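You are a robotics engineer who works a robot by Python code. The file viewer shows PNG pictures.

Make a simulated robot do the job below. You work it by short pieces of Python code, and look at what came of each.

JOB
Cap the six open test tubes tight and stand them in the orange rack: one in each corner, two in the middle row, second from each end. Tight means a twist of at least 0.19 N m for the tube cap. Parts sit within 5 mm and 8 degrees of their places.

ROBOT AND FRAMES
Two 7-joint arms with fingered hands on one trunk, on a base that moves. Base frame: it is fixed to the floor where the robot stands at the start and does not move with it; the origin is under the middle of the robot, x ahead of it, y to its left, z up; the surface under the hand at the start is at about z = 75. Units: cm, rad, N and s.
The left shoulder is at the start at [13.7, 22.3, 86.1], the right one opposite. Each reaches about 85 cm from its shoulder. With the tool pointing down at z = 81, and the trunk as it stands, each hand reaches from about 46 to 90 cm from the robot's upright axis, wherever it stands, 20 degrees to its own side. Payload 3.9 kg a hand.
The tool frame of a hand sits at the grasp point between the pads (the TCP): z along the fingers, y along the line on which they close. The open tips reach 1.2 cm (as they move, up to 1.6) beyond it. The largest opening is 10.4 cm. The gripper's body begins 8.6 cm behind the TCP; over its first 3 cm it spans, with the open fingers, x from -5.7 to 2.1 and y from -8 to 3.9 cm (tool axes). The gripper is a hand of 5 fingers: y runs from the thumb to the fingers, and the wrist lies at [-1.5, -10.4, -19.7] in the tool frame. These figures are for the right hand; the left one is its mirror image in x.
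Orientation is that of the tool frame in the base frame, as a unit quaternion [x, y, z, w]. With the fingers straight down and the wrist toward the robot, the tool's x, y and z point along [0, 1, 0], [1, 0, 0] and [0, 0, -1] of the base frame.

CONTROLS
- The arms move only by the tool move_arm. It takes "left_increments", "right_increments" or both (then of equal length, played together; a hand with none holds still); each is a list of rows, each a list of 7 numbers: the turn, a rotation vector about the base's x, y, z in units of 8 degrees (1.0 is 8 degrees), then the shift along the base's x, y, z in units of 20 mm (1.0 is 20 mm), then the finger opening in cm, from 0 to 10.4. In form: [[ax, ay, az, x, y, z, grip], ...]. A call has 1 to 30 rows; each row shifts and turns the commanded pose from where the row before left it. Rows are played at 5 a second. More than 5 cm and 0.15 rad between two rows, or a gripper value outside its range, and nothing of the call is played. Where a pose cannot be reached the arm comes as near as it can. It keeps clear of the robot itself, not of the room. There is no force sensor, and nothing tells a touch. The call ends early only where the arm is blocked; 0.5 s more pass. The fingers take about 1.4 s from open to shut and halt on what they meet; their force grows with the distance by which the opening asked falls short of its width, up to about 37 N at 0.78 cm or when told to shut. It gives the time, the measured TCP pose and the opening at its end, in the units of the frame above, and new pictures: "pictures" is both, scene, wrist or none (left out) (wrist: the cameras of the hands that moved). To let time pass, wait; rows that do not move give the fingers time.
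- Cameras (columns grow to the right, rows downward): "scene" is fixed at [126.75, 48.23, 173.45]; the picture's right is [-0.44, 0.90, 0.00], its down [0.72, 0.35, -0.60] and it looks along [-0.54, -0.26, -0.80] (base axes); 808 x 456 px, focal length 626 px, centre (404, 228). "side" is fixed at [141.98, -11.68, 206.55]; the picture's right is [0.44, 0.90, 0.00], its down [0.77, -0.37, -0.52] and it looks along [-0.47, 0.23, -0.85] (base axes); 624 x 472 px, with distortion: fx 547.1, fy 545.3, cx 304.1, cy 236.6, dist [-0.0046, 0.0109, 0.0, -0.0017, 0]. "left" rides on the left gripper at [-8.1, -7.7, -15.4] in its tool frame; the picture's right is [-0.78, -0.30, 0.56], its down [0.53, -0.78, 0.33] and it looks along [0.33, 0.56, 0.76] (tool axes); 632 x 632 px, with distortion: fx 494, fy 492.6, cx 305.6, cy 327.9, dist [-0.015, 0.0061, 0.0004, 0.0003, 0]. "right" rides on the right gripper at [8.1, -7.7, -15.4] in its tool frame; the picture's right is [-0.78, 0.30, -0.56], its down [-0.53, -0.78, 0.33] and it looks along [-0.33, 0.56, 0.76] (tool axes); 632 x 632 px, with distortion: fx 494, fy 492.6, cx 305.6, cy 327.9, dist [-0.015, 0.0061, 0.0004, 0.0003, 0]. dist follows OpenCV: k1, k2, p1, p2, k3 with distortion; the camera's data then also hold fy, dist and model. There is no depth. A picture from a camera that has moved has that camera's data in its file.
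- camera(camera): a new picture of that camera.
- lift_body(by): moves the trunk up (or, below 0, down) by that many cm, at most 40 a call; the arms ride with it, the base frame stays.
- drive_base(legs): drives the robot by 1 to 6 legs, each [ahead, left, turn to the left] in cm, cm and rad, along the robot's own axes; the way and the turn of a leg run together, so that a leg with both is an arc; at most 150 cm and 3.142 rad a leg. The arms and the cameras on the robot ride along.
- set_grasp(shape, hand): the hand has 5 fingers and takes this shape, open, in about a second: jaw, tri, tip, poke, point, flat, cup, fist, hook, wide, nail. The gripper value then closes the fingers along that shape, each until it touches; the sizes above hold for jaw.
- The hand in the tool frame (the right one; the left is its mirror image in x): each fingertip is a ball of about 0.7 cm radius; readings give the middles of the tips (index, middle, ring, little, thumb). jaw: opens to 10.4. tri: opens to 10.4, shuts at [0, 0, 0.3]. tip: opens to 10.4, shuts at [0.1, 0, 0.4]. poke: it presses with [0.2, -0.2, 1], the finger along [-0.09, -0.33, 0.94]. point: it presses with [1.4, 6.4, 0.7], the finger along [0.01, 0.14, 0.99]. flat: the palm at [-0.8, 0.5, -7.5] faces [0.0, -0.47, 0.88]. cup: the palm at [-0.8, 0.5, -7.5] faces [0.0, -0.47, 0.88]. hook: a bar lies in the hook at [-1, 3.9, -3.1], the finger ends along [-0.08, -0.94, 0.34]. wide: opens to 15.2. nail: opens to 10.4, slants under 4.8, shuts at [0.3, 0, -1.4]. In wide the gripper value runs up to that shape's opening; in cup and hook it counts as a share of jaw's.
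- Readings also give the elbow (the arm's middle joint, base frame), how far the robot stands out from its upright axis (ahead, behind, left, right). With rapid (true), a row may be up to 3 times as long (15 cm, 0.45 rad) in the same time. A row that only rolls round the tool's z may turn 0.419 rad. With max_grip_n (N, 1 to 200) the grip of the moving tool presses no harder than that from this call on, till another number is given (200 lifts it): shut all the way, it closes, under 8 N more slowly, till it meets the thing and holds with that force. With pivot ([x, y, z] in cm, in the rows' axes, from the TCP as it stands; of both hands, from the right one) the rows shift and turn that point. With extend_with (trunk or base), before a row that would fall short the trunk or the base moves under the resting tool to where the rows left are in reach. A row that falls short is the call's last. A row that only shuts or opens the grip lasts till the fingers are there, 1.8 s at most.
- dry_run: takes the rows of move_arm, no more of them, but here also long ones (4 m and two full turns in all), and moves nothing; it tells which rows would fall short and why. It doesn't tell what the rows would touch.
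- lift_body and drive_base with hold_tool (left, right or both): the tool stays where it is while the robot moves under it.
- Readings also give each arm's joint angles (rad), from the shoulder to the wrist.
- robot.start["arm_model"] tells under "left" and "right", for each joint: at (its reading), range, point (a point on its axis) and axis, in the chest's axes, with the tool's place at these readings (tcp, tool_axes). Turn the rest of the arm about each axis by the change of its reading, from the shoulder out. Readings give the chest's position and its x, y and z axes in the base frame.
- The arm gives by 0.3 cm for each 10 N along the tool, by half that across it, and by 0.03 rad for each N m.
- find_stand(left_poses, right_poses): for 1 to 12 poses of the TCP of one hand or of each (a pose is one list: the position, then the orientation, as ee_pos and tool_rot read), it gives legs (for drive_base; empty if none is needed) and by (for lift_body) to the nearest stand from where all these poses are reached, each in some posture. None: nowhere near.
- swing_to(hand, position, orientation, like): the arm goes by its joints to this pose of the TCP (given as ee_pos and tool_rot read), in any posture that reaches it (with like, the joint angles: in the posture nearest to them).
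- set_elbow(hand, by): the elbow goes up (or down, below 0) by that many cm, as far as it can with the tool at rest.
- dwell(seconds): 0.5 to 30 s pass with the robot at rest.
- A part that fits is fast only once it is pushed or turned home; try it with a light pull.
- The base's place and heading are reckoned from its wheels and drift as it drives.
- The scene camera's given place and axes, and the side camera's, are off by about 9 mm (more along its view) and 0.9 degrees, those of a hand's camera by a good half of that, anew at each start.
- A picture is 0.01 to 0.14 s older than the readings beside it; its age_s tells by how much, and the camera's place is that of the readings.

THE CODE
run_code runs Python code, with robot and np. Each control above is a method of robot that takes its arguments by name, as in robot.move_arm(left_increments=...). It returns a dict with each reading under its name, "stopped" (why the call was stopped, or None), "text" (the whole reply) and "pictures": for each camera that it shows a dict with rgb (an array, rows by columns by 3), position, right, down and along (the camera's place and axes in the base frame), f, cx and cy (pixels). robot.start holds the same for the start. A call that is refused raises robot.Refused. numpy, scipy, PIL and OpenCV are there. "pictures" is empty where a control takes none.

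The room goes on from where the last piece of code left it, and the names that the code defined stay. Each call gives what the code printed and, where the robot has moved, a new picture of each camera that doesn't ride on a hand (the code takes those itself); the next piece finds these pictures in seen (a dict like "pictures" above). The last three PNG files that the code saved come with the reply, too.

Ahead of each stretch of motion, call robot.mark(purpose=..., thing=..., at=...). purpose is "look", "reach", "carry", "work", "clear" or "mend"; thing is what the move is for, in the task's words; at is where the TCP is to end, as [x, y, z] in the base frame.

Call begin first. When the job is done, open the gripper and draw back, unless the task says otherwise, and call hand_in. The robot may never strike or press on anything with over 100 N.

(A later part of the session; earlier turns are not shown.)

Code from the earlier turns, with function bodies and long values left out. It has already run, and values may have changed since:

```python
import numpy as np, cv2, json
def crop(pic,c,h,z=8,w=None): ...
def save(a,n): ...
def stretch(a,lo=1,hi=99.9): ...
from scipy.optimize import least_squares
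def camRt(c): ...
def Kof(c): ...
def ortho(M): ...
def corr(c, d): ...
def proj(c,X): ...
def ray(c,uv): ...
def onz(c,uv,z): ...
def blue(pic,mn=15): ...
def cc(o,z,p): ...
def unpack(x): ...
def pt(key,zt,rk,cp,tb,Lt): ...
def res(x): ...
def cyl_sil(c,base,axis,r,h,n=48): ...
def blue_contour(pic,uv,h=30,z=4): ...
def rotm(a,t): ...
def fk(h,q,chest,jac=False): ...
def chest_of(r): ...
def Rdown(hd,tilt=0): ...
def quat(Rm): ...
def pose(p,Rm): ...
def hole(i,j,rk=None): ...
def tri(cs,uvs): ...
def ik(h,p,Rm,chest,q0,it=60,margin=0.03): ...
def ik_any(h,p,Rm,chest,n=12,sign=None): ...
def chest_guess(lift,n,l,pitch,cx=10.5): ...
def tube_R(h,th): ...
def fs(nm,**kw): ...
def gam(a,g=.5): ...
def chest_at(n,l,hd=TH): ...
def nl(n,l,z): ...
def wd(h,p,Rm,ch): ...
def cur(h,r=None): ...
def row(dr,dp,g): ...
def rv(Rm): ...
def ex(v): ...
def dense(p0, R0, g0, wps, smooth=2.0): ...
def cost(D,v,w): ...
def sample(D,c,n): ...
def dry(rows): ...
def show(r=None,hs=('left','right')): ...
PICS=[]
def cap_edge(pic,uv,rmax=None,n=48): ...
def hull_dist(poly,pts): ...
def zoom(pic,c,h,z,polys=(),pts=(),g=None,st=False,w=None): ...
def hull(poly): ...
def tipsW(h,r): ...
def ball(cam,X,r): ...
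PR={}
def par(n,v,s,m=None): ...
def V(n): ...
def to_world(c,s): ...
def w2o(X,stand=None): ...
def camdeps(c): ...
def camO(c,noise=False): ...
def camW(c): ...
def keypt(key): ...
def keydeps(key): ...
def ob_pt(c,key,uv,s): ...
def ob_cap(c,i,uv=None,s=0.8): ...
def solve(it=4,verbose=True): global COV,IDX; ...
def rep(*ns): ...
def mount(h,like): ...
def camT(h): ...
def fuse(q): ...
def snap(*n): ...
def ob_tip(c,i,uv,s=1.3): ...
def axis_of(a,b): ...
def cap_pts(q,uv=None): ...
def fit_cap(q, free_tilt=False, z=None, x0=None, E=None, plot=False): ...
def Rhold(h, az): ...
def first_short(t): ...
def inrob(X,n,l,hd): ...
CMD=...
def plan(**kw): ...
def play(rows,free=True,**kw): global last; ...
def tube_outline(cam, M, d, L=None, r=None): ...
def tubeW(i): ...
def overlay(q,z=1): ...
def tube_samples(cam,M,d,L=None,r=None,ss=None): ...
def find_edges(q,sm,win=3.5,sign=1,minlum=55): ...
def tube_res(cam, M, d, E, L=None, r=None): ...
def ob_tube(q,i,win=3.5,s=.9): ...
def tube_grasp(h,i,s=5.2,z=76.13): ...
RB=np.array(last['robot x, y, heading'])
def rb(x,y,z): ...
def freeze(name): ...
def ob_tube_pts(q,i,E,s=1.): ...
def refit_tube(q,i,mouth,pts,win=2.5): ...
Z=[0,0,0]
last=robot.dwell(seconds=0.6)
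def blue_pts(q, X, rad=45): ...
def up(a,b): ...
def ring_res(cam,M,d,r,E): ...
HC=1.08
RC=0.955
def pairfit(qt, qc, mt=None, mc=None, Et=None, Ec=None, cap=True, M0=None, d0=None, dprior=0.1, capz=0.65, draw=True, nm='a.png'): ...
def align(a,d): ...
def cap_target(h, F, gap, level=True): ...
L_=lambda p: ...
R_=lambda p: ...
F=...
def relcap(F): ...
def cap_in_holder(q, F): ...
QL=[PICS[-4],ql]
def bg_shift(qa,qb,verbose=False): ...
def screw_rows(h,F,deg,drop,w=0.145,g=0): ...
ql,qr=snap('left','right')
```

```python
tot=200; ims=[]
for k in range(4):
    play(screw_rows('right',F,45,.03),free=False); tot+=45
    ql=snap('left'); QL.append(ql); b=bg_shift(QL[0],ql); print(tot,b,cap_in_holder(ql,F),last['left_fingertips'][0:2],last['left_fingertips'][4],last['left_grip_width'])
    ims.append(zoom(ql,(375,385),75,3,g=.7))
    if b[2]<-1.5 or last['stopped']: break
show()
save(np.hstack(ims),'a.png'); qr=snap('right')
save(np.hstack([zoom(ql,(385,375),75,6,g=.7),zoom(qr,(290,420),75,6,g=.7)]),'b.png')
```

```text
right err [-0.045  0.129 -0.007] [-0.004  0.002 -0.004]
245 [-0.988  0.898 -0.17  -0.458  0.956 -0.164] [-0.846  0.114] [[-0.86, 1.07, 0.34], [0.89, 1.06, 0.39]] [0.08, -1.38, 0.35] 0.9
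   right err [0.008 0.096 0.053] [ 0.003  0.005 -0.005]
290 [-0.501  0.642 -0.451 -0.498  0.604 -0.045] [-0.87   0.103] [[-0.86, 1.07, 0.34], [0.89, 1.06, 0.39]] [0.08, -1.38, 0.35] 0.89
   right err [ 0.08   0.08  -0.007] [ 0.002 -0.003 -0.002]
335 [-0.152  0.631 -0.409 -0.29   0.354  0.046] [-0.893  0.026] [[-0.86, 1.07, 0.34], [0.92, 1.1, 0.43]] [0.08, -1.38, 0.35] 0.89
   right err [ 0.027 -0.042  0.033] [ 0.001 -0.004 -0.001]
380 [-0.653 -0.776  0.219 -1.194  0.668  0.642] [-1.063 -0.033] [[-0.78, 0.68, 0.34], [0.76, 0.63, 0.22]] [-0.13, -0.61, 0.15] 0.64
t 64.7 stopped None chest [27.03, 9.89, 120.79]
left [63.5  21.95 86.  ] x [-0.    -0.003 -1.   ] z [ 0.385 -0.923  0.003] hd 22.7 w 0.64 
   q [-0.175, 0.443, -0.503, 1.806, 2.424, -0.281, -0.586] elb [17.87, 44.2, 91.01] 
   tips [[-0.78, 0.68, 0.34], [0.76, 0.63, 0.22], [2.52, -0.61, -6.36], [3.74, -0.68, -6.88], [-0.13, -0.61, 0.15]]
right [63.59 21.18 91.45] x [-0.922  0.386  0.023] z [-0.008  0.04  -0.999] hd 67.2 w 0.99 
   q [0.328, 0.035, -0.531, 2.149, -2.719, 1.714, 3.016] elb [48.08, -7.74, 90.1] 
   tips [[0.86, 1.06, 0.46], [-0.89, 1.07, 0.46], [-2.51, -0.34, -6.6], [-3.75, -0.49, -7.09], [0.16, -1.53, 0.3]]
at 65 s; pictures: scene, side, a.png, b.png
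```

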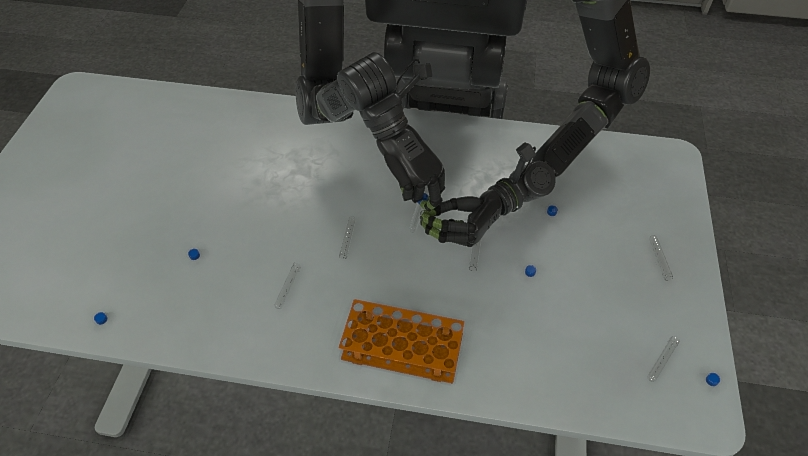

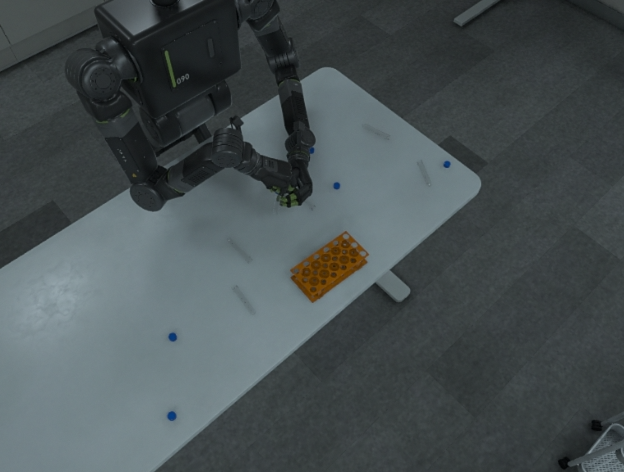

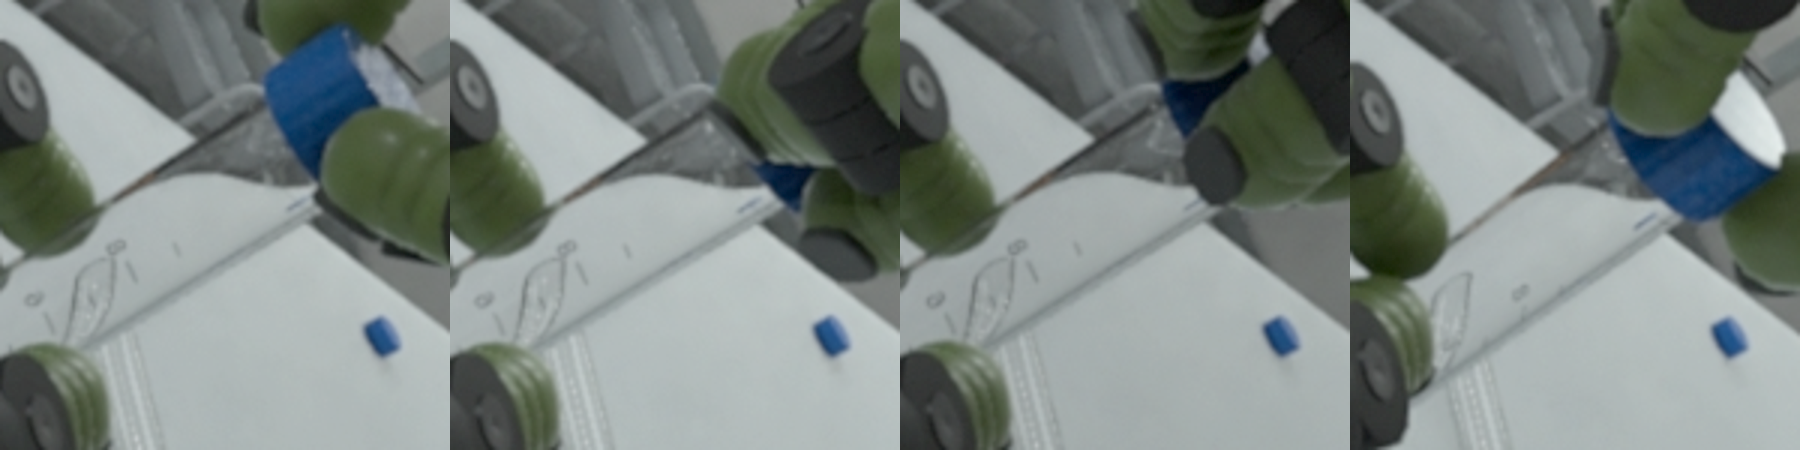

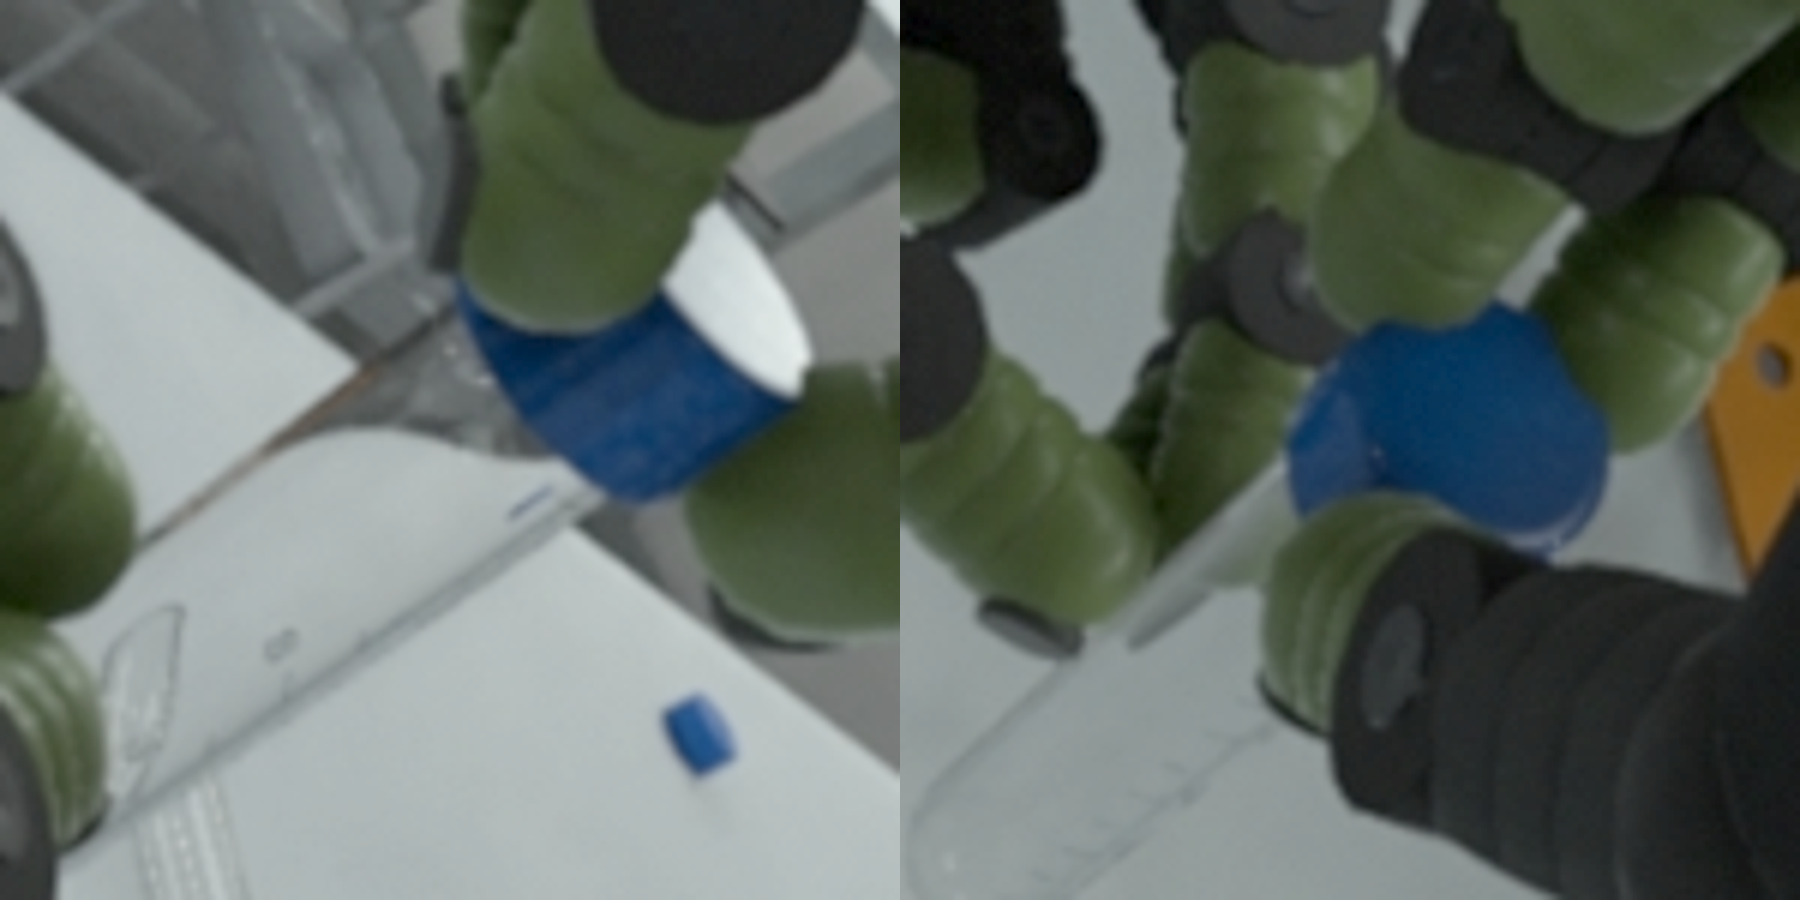

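```python
for q in PICS[-22:]: print(q['id'],q['name'],q['state']['time'],end=' | ')
def in_tool_plane(q,h,uv,x):
    p,Rm=cur(h,q['state']); t,d=ray(camO(q),uv); t=Rm.T@(t-p); d=Rm.T@d; return t+d*(x-t[0])/d[0]
def rectify(q,h,x,yr=(-5,6),zr=(-10,2.5),s=70):
    p,Rm=cur(h,q['state']); Y,Zz=np.meshgrid(np.arange(yr[0],yr[1],1/s),np.arange(zr[0],zr[1],1/s))
    X=p+np.stack([np.full(Y.size,x),Y.ravel(),Zz.ravel()],1)@Rm.T; u=proj(camO(q),X)-.5
    im=gam(cv2.remap(q['rgb'],u[:,0].reshape(Y.shape).astype(np.float32),u[:,1].reshape(Y.shape).astype(np.float32),cv2.INTER_CUBIC),.6).copy()
    for y in range(yr[0],yr[1]):
        for z in range(zr[0],int(zr[1])+1): cv2.circle(im,(int((y-yr[0])*s),int((z-zr[0])*s)),4 if(y==0 or z==0) else 2,(255,0,0),-1)
    for t in q['state'][h+'_fingertips']: cv2.circle(im,(int((t[1]-yr[0])*s),int((t[2]-zr[0])*s)),int(.7*s),(255,255,0),1)
    return im
qq=[q for q in PICS if q['name']=='right' and abs(q['state']['time']-46.9)<.05][0]
qq2=[q for q in PICS if q['name']=='right' and abs(q['state']['time']-53.4)<.05][0]
save(np.hstack([rectify(qq,'left',-0.9),rectify(qq,'left',0)]),'a.png')
save(np.hstack([rectify(qq2,'left',-0.9),rectify(qr,'left',-0.5)]),'b.png')
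save(np.hstack([gam(ql['rgb'],.7),gam(qr['rgb'],.7)]),'c.png')
```

```text
22 left 34.9 | 23 left 36.3 | 24 right 36.3 | 25 left 37.9 | 26 left 41.0 | 27 left 42.3 | 28 left 46.9 | 29 right 46.9 | 30 left 48.6 | 31 right 48.6 | 32 left 49.6 | 33 right 49.6 | 34 left 50.1 | 35 left 53.4 | 36 right 53.4 | 37 left 56.7 | 38 right 56.7 | 39 left 58.5 | 40 left 60.3 | 41 left 62.2 | 42 left 64.7 | 43 right 64.7 |
at 65 s; pictures: a.png, b.png, c.png
```

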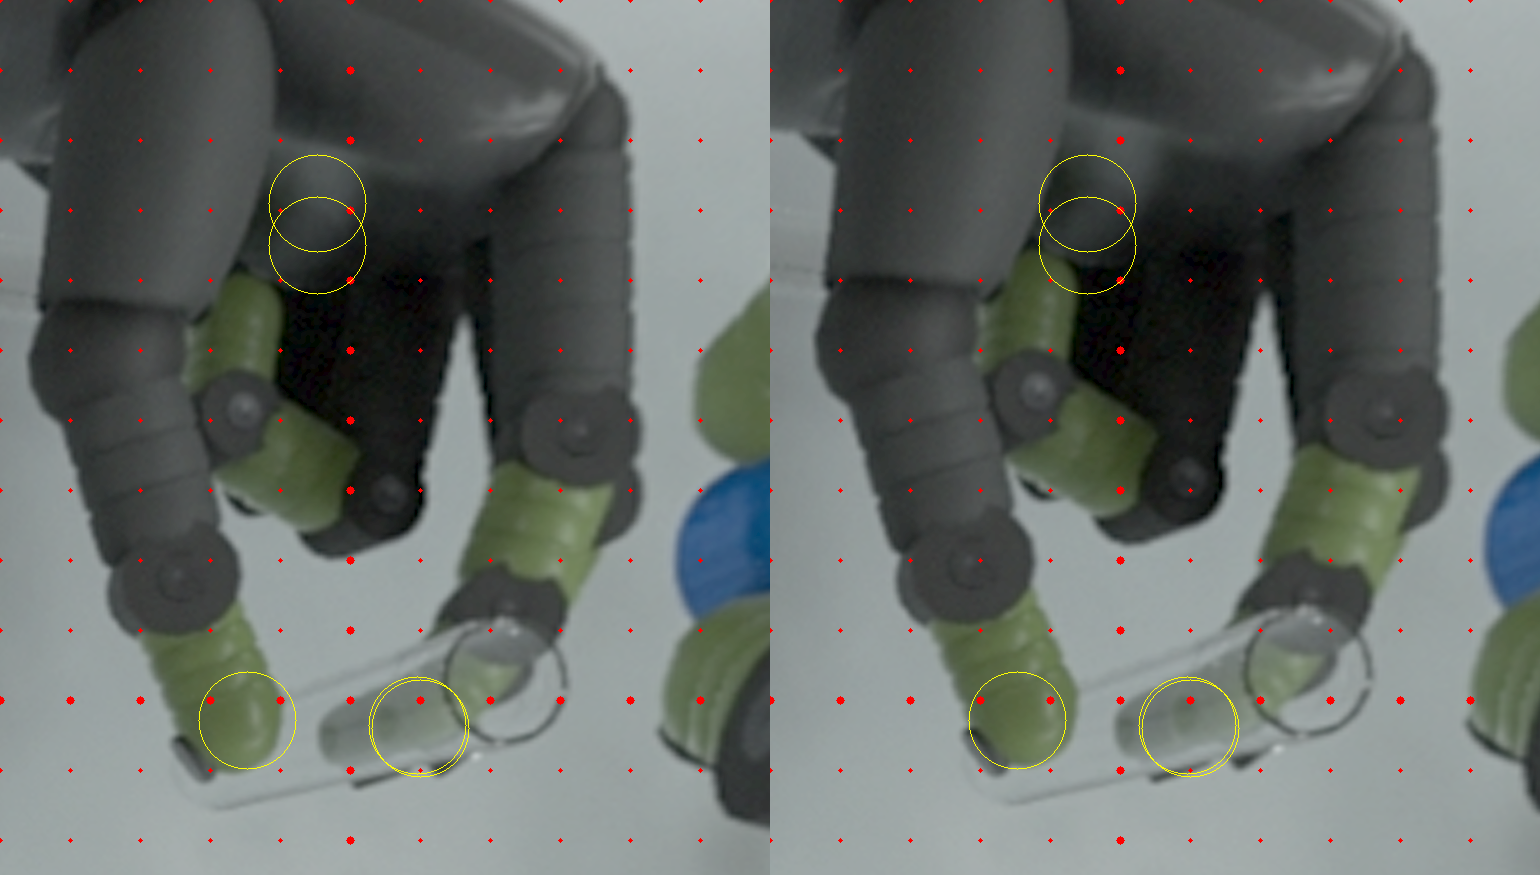

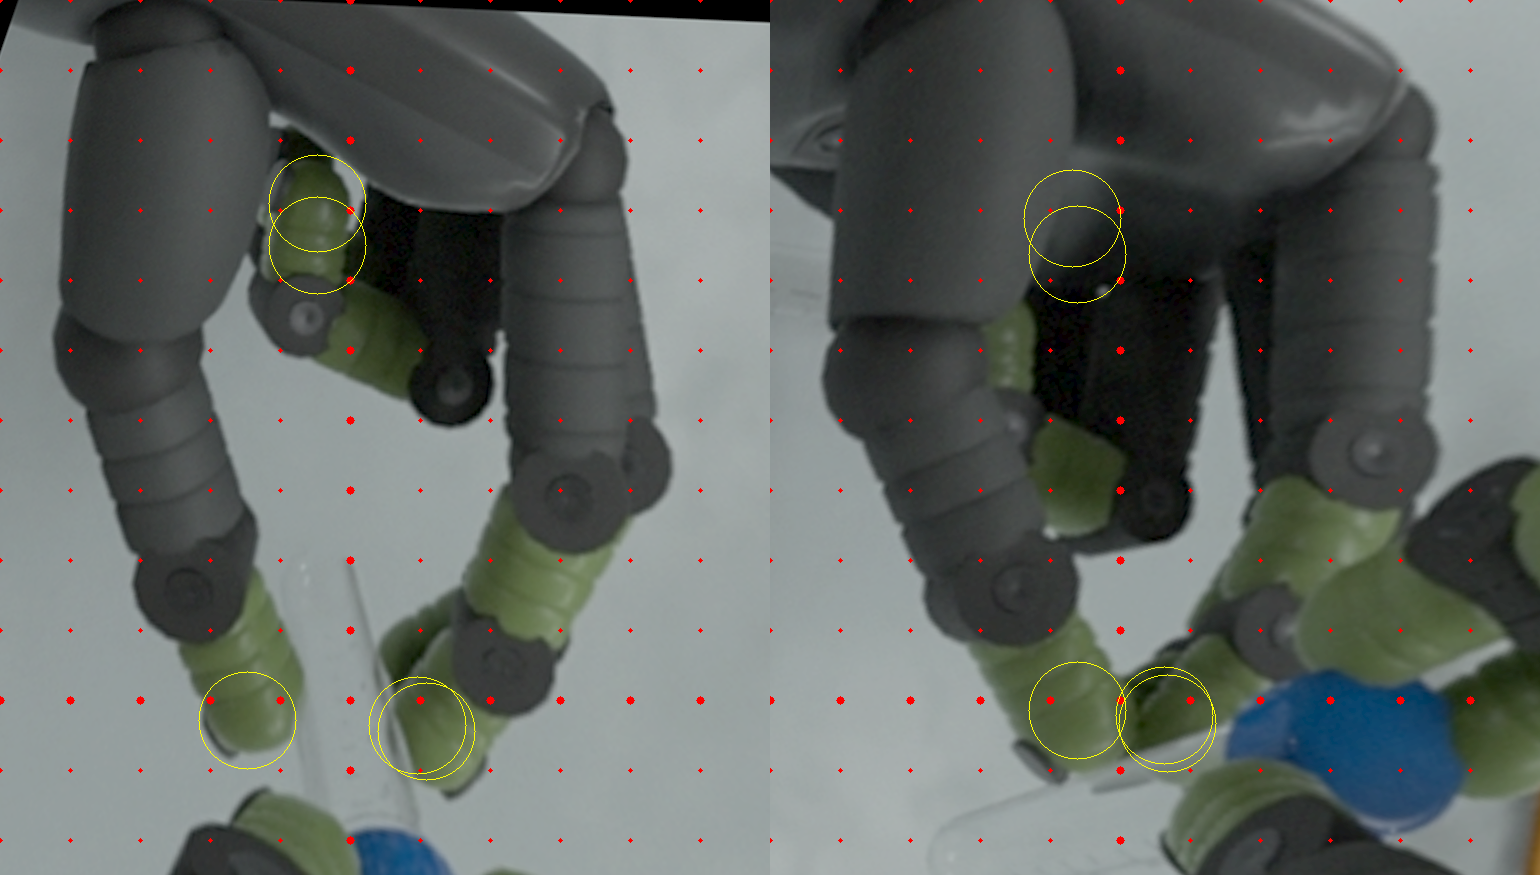

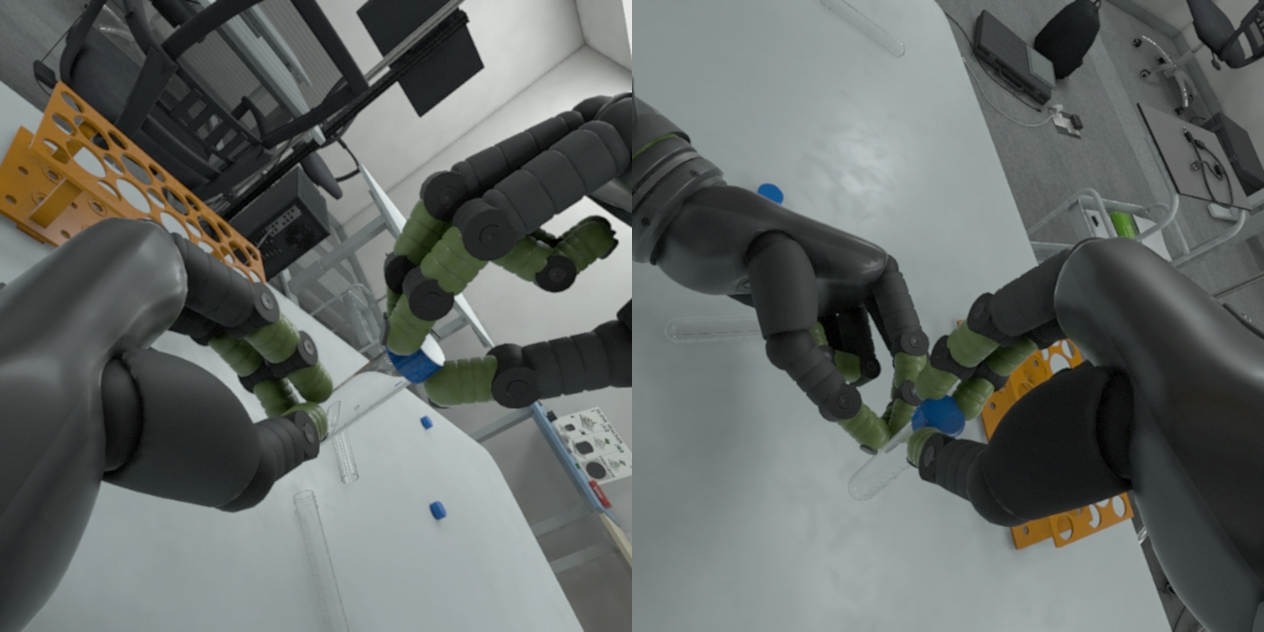

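```python
LT=9.80; PR['tubedim']['m'][1]=LT; PR['tubedim']['s'][1]=.03; V('tubedim')[1]=LT
def Raxial(h,u_az,roll=0.,tilt=0.):
    # tool z along azimuth u_az (tilt down positive); roll 0: index side up; roll>0: clockwise about the tool's z
    z=np.array([np.cos(u_az)*np.cos(tilt),np.sin(u_az)*np.cos(tilt),-np.sin(tilt)]); upv=np.array([0,0,1.]); upv=upv-z*(upv@z); upv/=np.linalg.norm(upv)
    x=upv if h=='right' else -upv
    return np.stack([x,np.cross(z,x),z],1)@rotm([0,0,1],roll)
UA=RB[2]+np.radians(95); u=np.array([np.cos(UA),np.sin(UA),0])
PA=rb(36,-2,92.5)
pl,Rl=CMD['left']; pr,Rr=CMD['right']
rows1,S=plan(v=2,left=[(pl-Rl[:,2]*6,Rl,3.2)]); print(dry(rows1))
n=13; rows2={'right':[row(-Rr[:,2]*np.radians(230)/(n-1)*(.5 if k in(0,n-1) else 1),Z,0) for k in range(n)]}
Rr2=rotm(-Rr[:,2],np.radians(230))@Rr
RA=Raxial('right',UA,np.radians(15))
rows3,S=plan(start={'right':(pr,Rr2),'left':(pl-Rl[:,2]*6,Rl)},right=[(PA,RA,0)],left=[(PA+u*14,Raxial('left',UA+np.pi),3.2)])
print(len(rows3['right']))
hold=lambda n,g:[row(Z,Z,g)]*n
allr={'left':rows1['left']+hold(n,3.2)+rows3['left'],'right':hold(len(rows1['left']),0)+rows2['right']+rows3['right']}
print(dry(allr))
for h in allr: allr[h]=allr[h]+[row(u*.15 if h=='right' else Z,Z,allr[h][-1][6])]*10
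print(dry(allr))
```

```text
every row is in reach
16
every row is in reach
every row is in reach
at 65 s; pictures: scene, side
```

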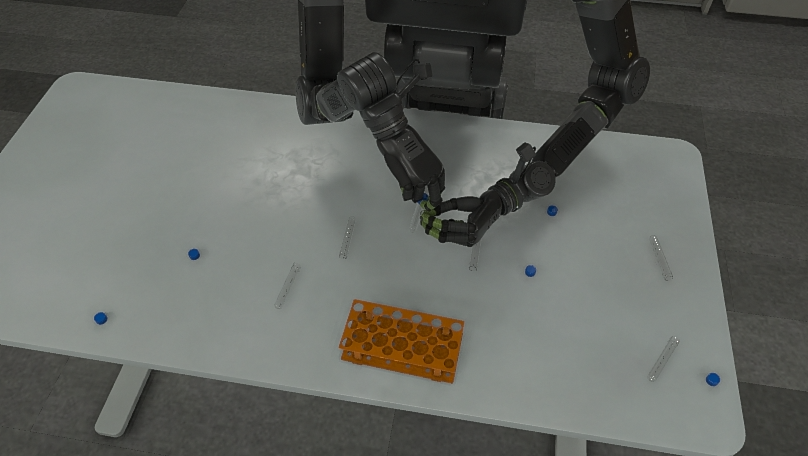

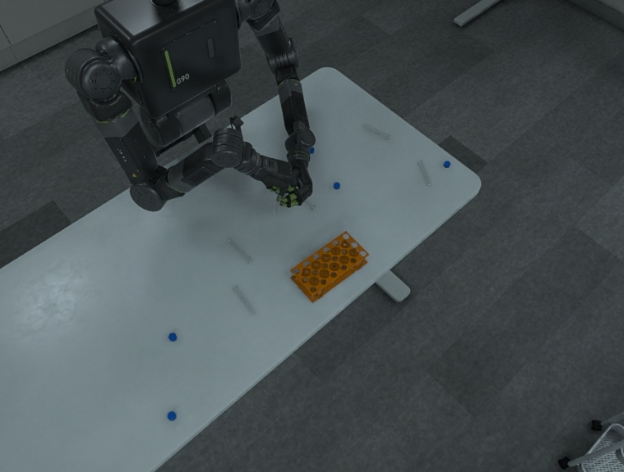

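```python
robot.mark(purpose='reach',thing="first tube's lower end, to hold it for tightening",at=list(PA+u*7))
RL=Raxial('left',UA+np.pi)
rowsL,S=plan(v=2,left=[(pl-Rl[:,2]*4,Rl,3.2),(PA+u*14.5,RL,3.2)],smooth=1.5)
nl_=len(rowsL['left']); R_rows=hold(3,0)+rows2['right']
r1={'left':rowsL['left']+hold(len(R_rows)-nl_,3.2),'right':R_rows}; print(nl_,len(R_rows))
play(r1); qr=snap('right'); print(last['right_grip_width'])
if last['right_grip_width']>.5 and not last['stopped']:
    rows,S=plan(right=[(PA,RA,0)]); print(dry(rows)); play(rows)
show(); ql,qr=snap('left','right')
save(np.hstack([gam(ql['rgb'],.7),gam(qr['rgb'],.7)]),'c.png')
```

```text
9 16
   left err [ 0.029  0.024 -0.18 ] [0.001 0.001 0.002]
   right err [-0.023  0.098 -0.127] [-0.002 -0.004  0.003]
0.95
right hand would fall short: row 10 (row 10: joint 5 at its end (1 is at the shoulder); short by 0.2 cm and 0.087 rad; another posture of the arm reaches the last pose; with extend_with the robot looks for a place from which the rows are in reach)
   right err [-0.459  1.559 -0.49 ] [-0.64   0.166 -0.355]
t 71.0 stopped None chest [27.05, 9.87, 120.86]
left [59.81 31.01 92.38] x [-0.     0.002 -1.   ] z [ 0.339 -0.941 -0.002] hd 19.8 w 3.02 
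   q [-0.286, 0.731, -0.286, 1.997, 2.471, -0.375, -0.365] elb [14.16, 51.68, 96.76] 
   tips [[-0.93, 2.28, 0.42], [0.82, 2.27, 0.42], [2.52, -0.76, -5.5], [3.64, -0.78, -6.1], [-0.02, -2.42, 0.29]]
right [64.41 19.   92.01] x [0.5   0.509 0.701] z [-0.058  0.827 -0.559] hd -15.4 w 0.94 
   q [1.255, 0.717, -1.824, 2.351, -2.855, 1.169, -0.185] elb [65.35, -23.76, 111.71] 
   tips [[0.9, 0.87, 0.43], [-0.89, 1.07, 0.46], [-2.51, -0.34, -6.6], [-3.75, -0.49, -7.09], [-0.07, -1.42, 0.33]]
at 71 s; pictures: scene, side, c.png
```

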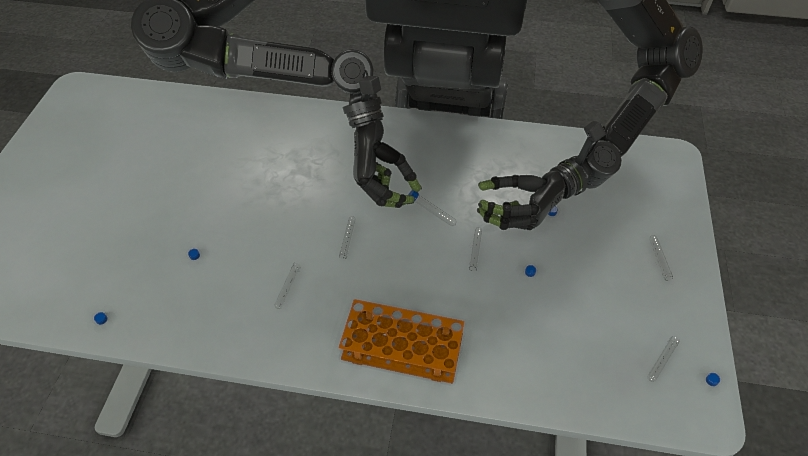

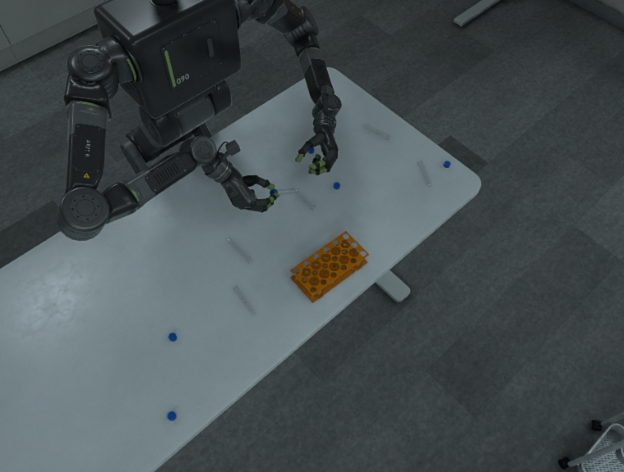

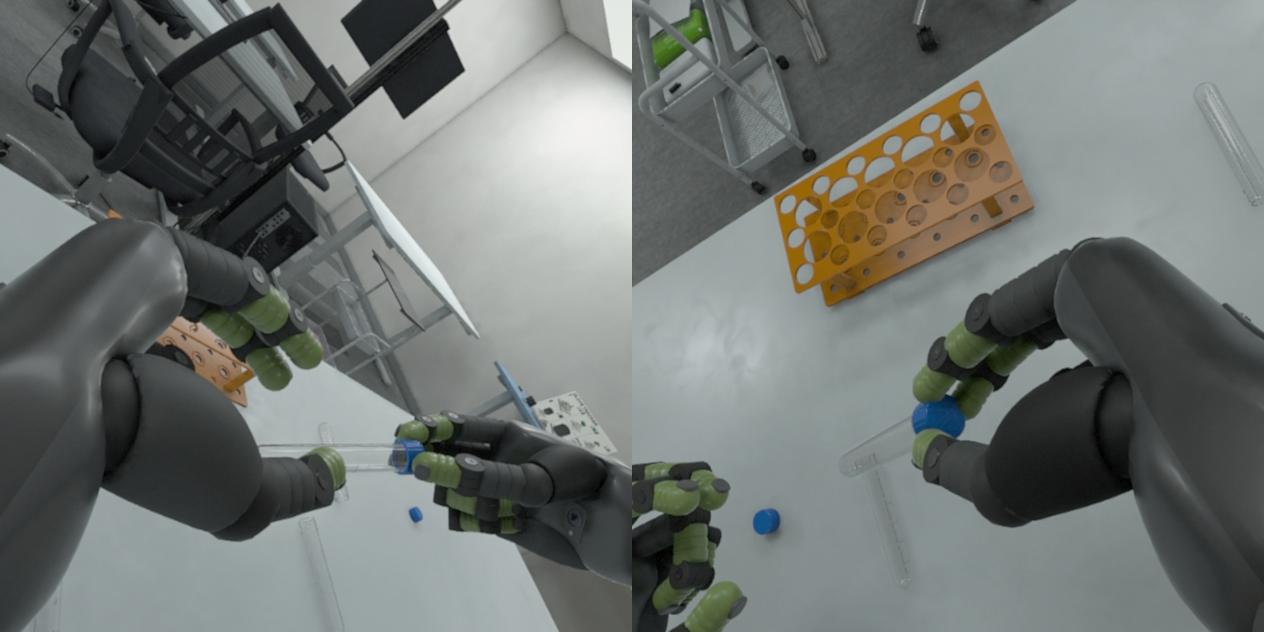

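```python
print(last['text'][-400:])
CMD['right']=qr['tool']
_play=play
def play(rows,check=True,**kw):
    if check:
        t=dry(rows)
        if 'every row is in reach' not in t: raise RuntimeError(t)
    return _play(rows,**kw)
save(np.hstack([zoom(ql,(345,455),50,5,w=100,g=.7),zoom(qr,(265,445),50,5,w=80,g=.7)]),'a.png')
save(zoom(qr,(275,190),120,5,w=140,g=.8,pts=[proj(camW(qr),keypt((t,i,j)))[0] for t in 'HB' for i in range(6) for j in range(3)]),'b.png')
```

```text
10 (row 10: joint 5 at its end (1 is at the shoulder); short by 0.3 cm and 0.105 rad)
right joints allow a turn about the tool's z of: [6.283, 0.0]
trunk travel left (down, up): [-32.4, 6.8]
robot x, y, heading: [29.54, 10.19, 0.26]
stands out: [40.4, 35.4, 51.7, 49.3]
chest position: [27.05, 9.87, 120.86]
chest axes: [[0.9651, 0.2614, -0.018], [-0.2615, 0.9652, -0.0007], [0.0172, 0.0053, 0.9998]]
at 71 s; pictures: a.png, b.png
```

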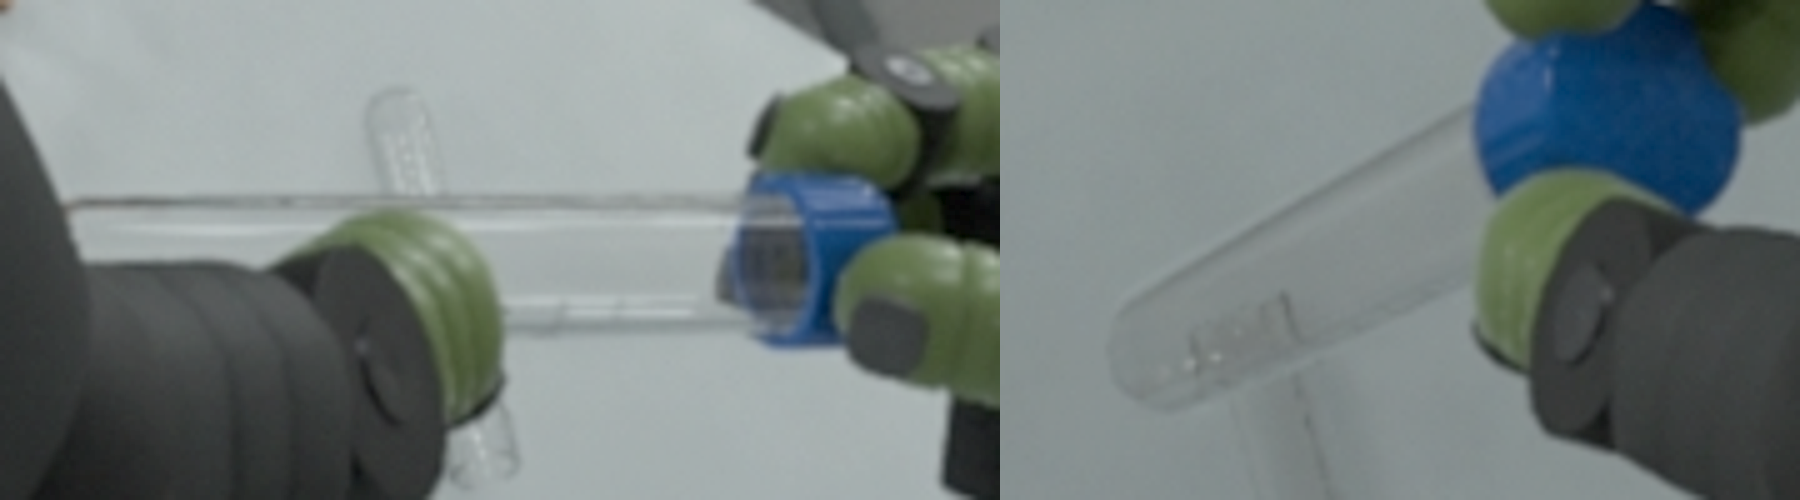

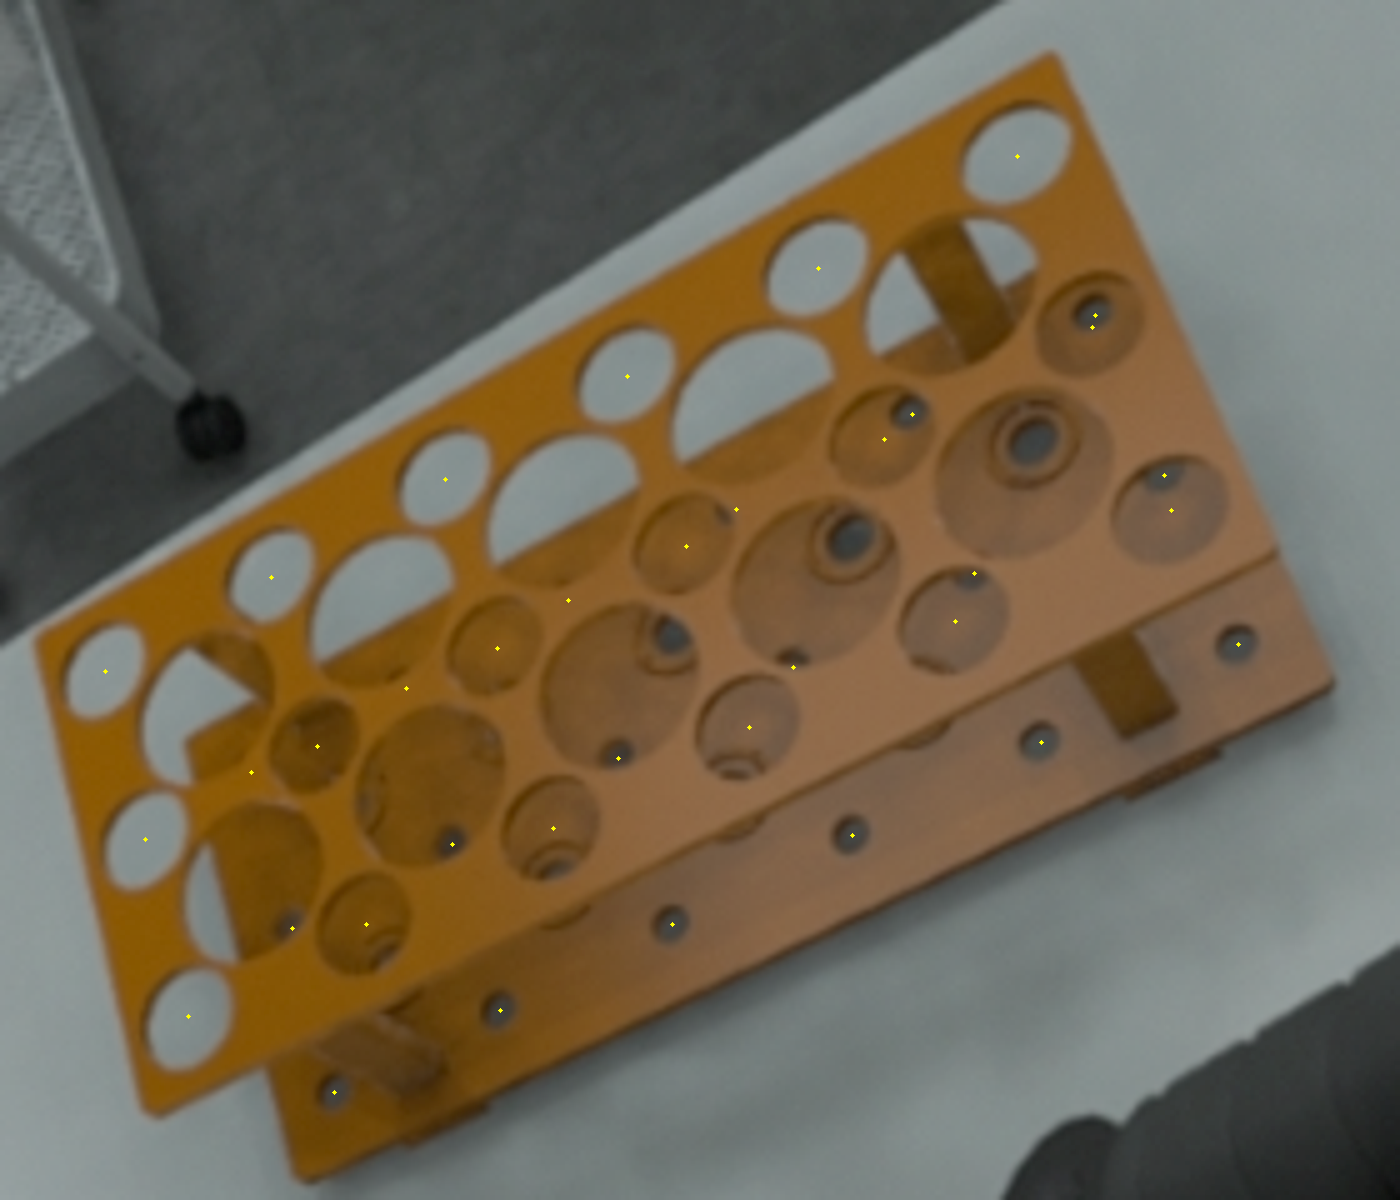

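```python
SEAT=HC/2-0.14   # mouth above the cap's centre when screwed down
def asym(r): return np.where(r>0,r,-np.sqrt(np.log1p(r*r)))
def capped_fit(h,views,a0=None,C0=None,auto=0,nm='a.png',aprior=.3,draw=True,sign=1):
    # views: [(picture, edge pixels)], the first is of hand h, which holds the cap. a points from the tube's bottom to the cap
    q0=views[0][0]; pc,Rc=q0['tool']; C0=np.array([0,.03,.65]) if C0 is None else C0; a0=np.array([0,0,1.]) if a0 is None else a0
    Bs=[blue_pts(q,pc+Rc@C0,45 if q is q0 else 40) for q,_ in views]; Es=[np.array(E if E is not None else np.zeros((0,2)),float).reshape(-1,2) for _,E in views]
    def un(x):
        cams_=[camO(q0)]
        for k,(q,_) in enumerate(views[1:]):
            c2=dict(camO(q)); c2['position']=c2['position']+x[5+3*k:8+3*k]; cams_.append(c2)
        return pc+Rc@x[:3],-Rc@up(*x[3:5]),cams_
    def f(x):
        C,a,cs=un(x); r=[(x[:3]-C0)/.25,(x[3:5]-a0[:2]/a0[2])/aprior,x[5:]/.12]
        for cam,B,E in zip(cs,Bs,Es):
            if len(B): r.append(asym(hull_dist(cyl_sil(cam,C-a*HC/2,a,RC,HC),B)/.5)*.5)
            if len(E): r.append(tube_res(cam,C+a*SEAT,a,E,L=LT)/.7)
        return np.concatenate(r)
    x=np.r_[C0,a0[:2]/a0[2],np.zeros(3*(len(views)-1))]
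    for it in range(auto+1):
        if it or not any(len(E) for E in Es):
            C,a,cs=un(x)
            for k,(q,E0) in enumerate(views):
                E=find_edges(q,tube_samples(cs[k],C+a*SEAT,a,L=LT),2.5 if it else 6,sign=sign)
                Es[k]=np.vstack([np.array(E0 if E0 is not None else [],float).reshape(-1,2),E[:,:2] if len(E) else np.zeros((0,2))])
        s=least_squares(f,x,loss='soft_l1',f_scale=1.5); x=s.x
    C,a,cs=un(x); sd=np.sqrt(np.diag(np.linalg.inv(s.jac.T@s.jac)))
    o=dict(C=C,a=a,d=a,Cc=x[:3].copy(),ah=up(*x[3:5]),B=C+a*(SEAT-LT),off=x[5:]); o['Bh']=Rc.T@(o['B']-pc)
    print('cap in hand',o['Cc'],'axis in hand',o['ah'],'(%.1f deg)'%np.degrees(np.arccos(o['ah'][2])),'sd',sd[:5],'\n  C',C,'a',a,'bottom',o['B'],'off',x[5:],'cost %.1f/%d'%(s.cost,len(s.fun)))
    if draw:
        ims=[]
        for (q,_),cam,B,E in zip(views,cs,Bs,Es):
            u_=proj(cam,[o['B'],C]); cen=u_.mean(0); hw=int(max(np.abs(u_-cen).max()+35,60)); z=max(2,min(7,int(470/hw)))
            im=zoom(q,cen,hw,z,[tube_outline(cam,C+a*SEAT,a,L=LT)[0],hull(cyl_sil(cam,C-a*HC/2,a,RC,HC))],list(B)+list(E),g=.7)
            ims.append(cv2.resize(im,(900,900),interpolation=cv2.INTER_AREA if im.shape[0]>900 else cv2.INTER_CUBIC))
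        save(np.hstack(ims),nm)
    return o
L_=lambda p:cc((245,405),5,p); R_=lambda p:cc((185,395),5,(p[0]-1000,p[1]))
G=capped_fit('right',[(qr,[R_(p) for p in[(1200,258),(1300,200),(1450,112),(1250,382),(1350,338),(1450,293),(1108,350),(1130,397),(1125,310)]]),(ql,[L_(p) for p in[(100,197),(300,196),(600,195),(720,195),(520,337),(700,333)]])])
a=G['a']; az=np.arctan2(a[1],a[0]); tl=-np.arcsin(a[2]); print(np.degrees([az-RB[2],tl]))
for roll in(0,-30,-60,30,60):
    RLx=Raxial('left',az,np.radians(roll),tl); pg=G['B']+a*2.6
    rows,S=plan(left=[(pg-a*5.5,RLx,3.2),(pg,RLx,3.2)],smooth=1); w_=pg+RLx@[1.5,-10.4,-19.7]
    print(roll,len(rows['left']),'wrist',w_,'palm edge',pg+RLx@[5.8,-3,-12],dry(rows)[:150])
```

```text
cap in hand [-0.161  0.069  0.704] axis in hand [-0.051 -0.071  0.996] (5.0 deg) sd [0.04  0.037 0.076 0.003 0.004] 
  C [64.274 19.538 91.484] a [ 0.142 -0.815  0.561] bottom [62.935 27.202 86.208] off [-0.022 -0.099 -0.048] cost 11.6/88
[-94.868 -34.142]
0 7 wrist [50.398 38.524 75.369] palm edge [59.201 31.143 76.132] every row is in reach
-30 10 wrist [50.51  41.62  79.839] palm edge [56.52  31.971 78.016] every row is in reach
-60 13 wrist [53.298 44.589 83.444] palm edge [55.199 33.576 80.682] every row is in reach
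30 9 wrist [52.993 36.129 71.232] palm edge [62.523 31.311 75.534] every row is in reach
60 12 wrist [57.598 35.078 68.536] palm edge [65.597 32.433 76.382] left hand would fall short: row 10 (row 10: joint 5, 6 at its end (1 is at the shoulder); short by 1.2 cm and 0.052 rad; another posture of the arm re
at 71 s; pictures: scene, side, a.png
```

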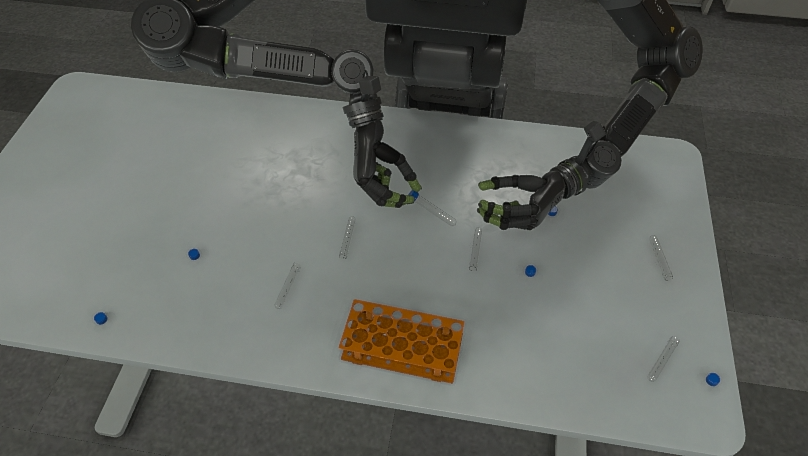

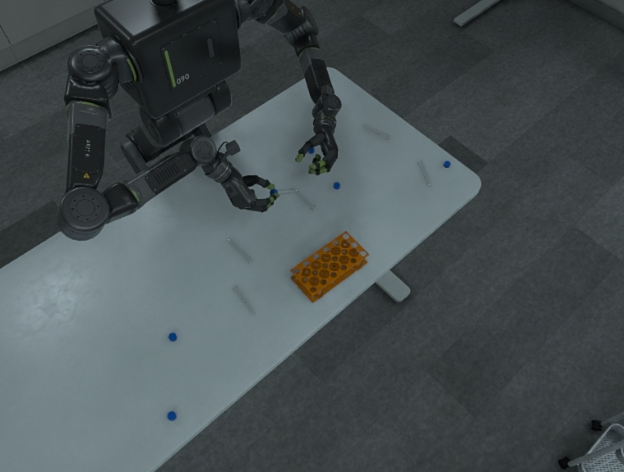

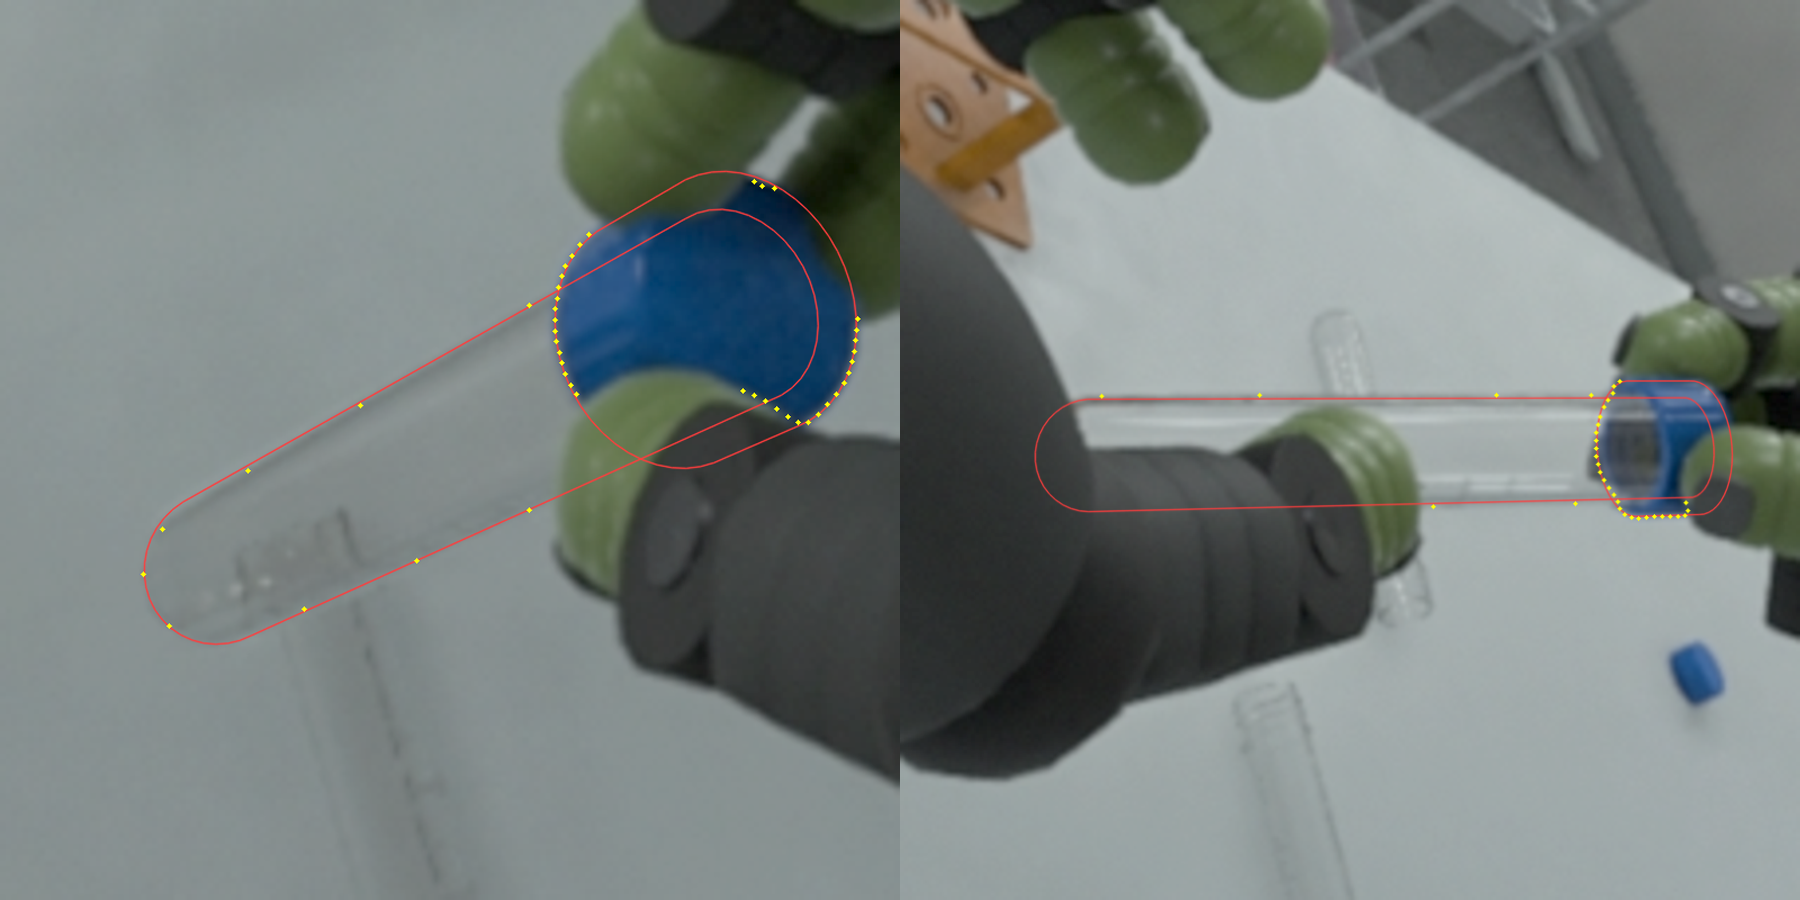

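```python
pr,Rr=CMD['right']; dz=np.array([0,0,7.5])
RLx=Raxial('left',az,np.radians(-20),tl)
pg=G['B']+dz+a*2.6-RLx[:,1]*0.0-RLx[:,2]*.35
rows,S=plan(v=2.5,left=[(pg-a*4.6,RLx,3.4)],right=[(pr+dz,Rr,0)]); print(len(rows['left']),dry(rows), pg-a*4.6+RLx@[1.5,-10.4,-19.7])
robot.mark(purpose='reach',thing="first tube's lower end, to hold it for tightening",at=list(pg))
play(rows); show(); ql,qr=snap('left','right')
G=capped_fit('right',[(qr,None),(ql,None)],a0=G['ah'],C0=G['Cc'],auto=1,aprior=.03)
```

```text
7 every row is in reach [49.453 44.596 83.11 ]
   left err [-0.02  -0.038 -0.079] [ 0.002 -0.006 -0.   ]
   right err [ 0.006 -0.014 -0.09 ] [-0.001  0.004 -0.002]
t 72.8 stopped None chest [27.2, 9.78, 121.0]
left [62.58 29.08 92.31] x [-0.242 -0.577 -0.78 ] z [ 0.139 -0.816  0.561] hd -1.6 w 3.21 
   q [-0.099, 0.431, -0.298, 1.609, 2.522, -0.883, 0.084] elb [20.15, 44.59, 90.68] 
   tips [[-0.88, 2.35, 0.35], [0.79, 2.32, 0.42], [2.52, -0.76, -5.5], [3.64, -0.78, -6.1], [-0.02, -2.42, 0.29]]
right [64.34 19.04 99.43] x [0.503 0.507 0.7  ] z [-0.056  0.827 -0.559] hd -15.7 w 0.95 
   q [1.424, 0.73, -1.703, 2.456, -2.587, 1.262, -0.218] elb [66.84, -23.78, 116.56] 
   tips [[0.9, 0.87, 0.43], [-0.89, 1.07, 0.46], [-2.51, -0.34, -6.6], [-3.75, -0.49, -7.09], [-0.07, -1.42, 0.33]]
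cap in hand [-0.135  0.066  0.665] axis in hand [-0.054 -0.07   0.996] (5.1 deg) sd [0.04  0.037 0.077 0.003 0.004] 
  C [64.298 19.486 98.991] a [ 0.143 -0.814  0.562] bottom [62.955 27.141 93.704] off [-0.051 -0.012 -0.027] cost 37.9/146
at 73 s; pictures: scene, side, a.png
```

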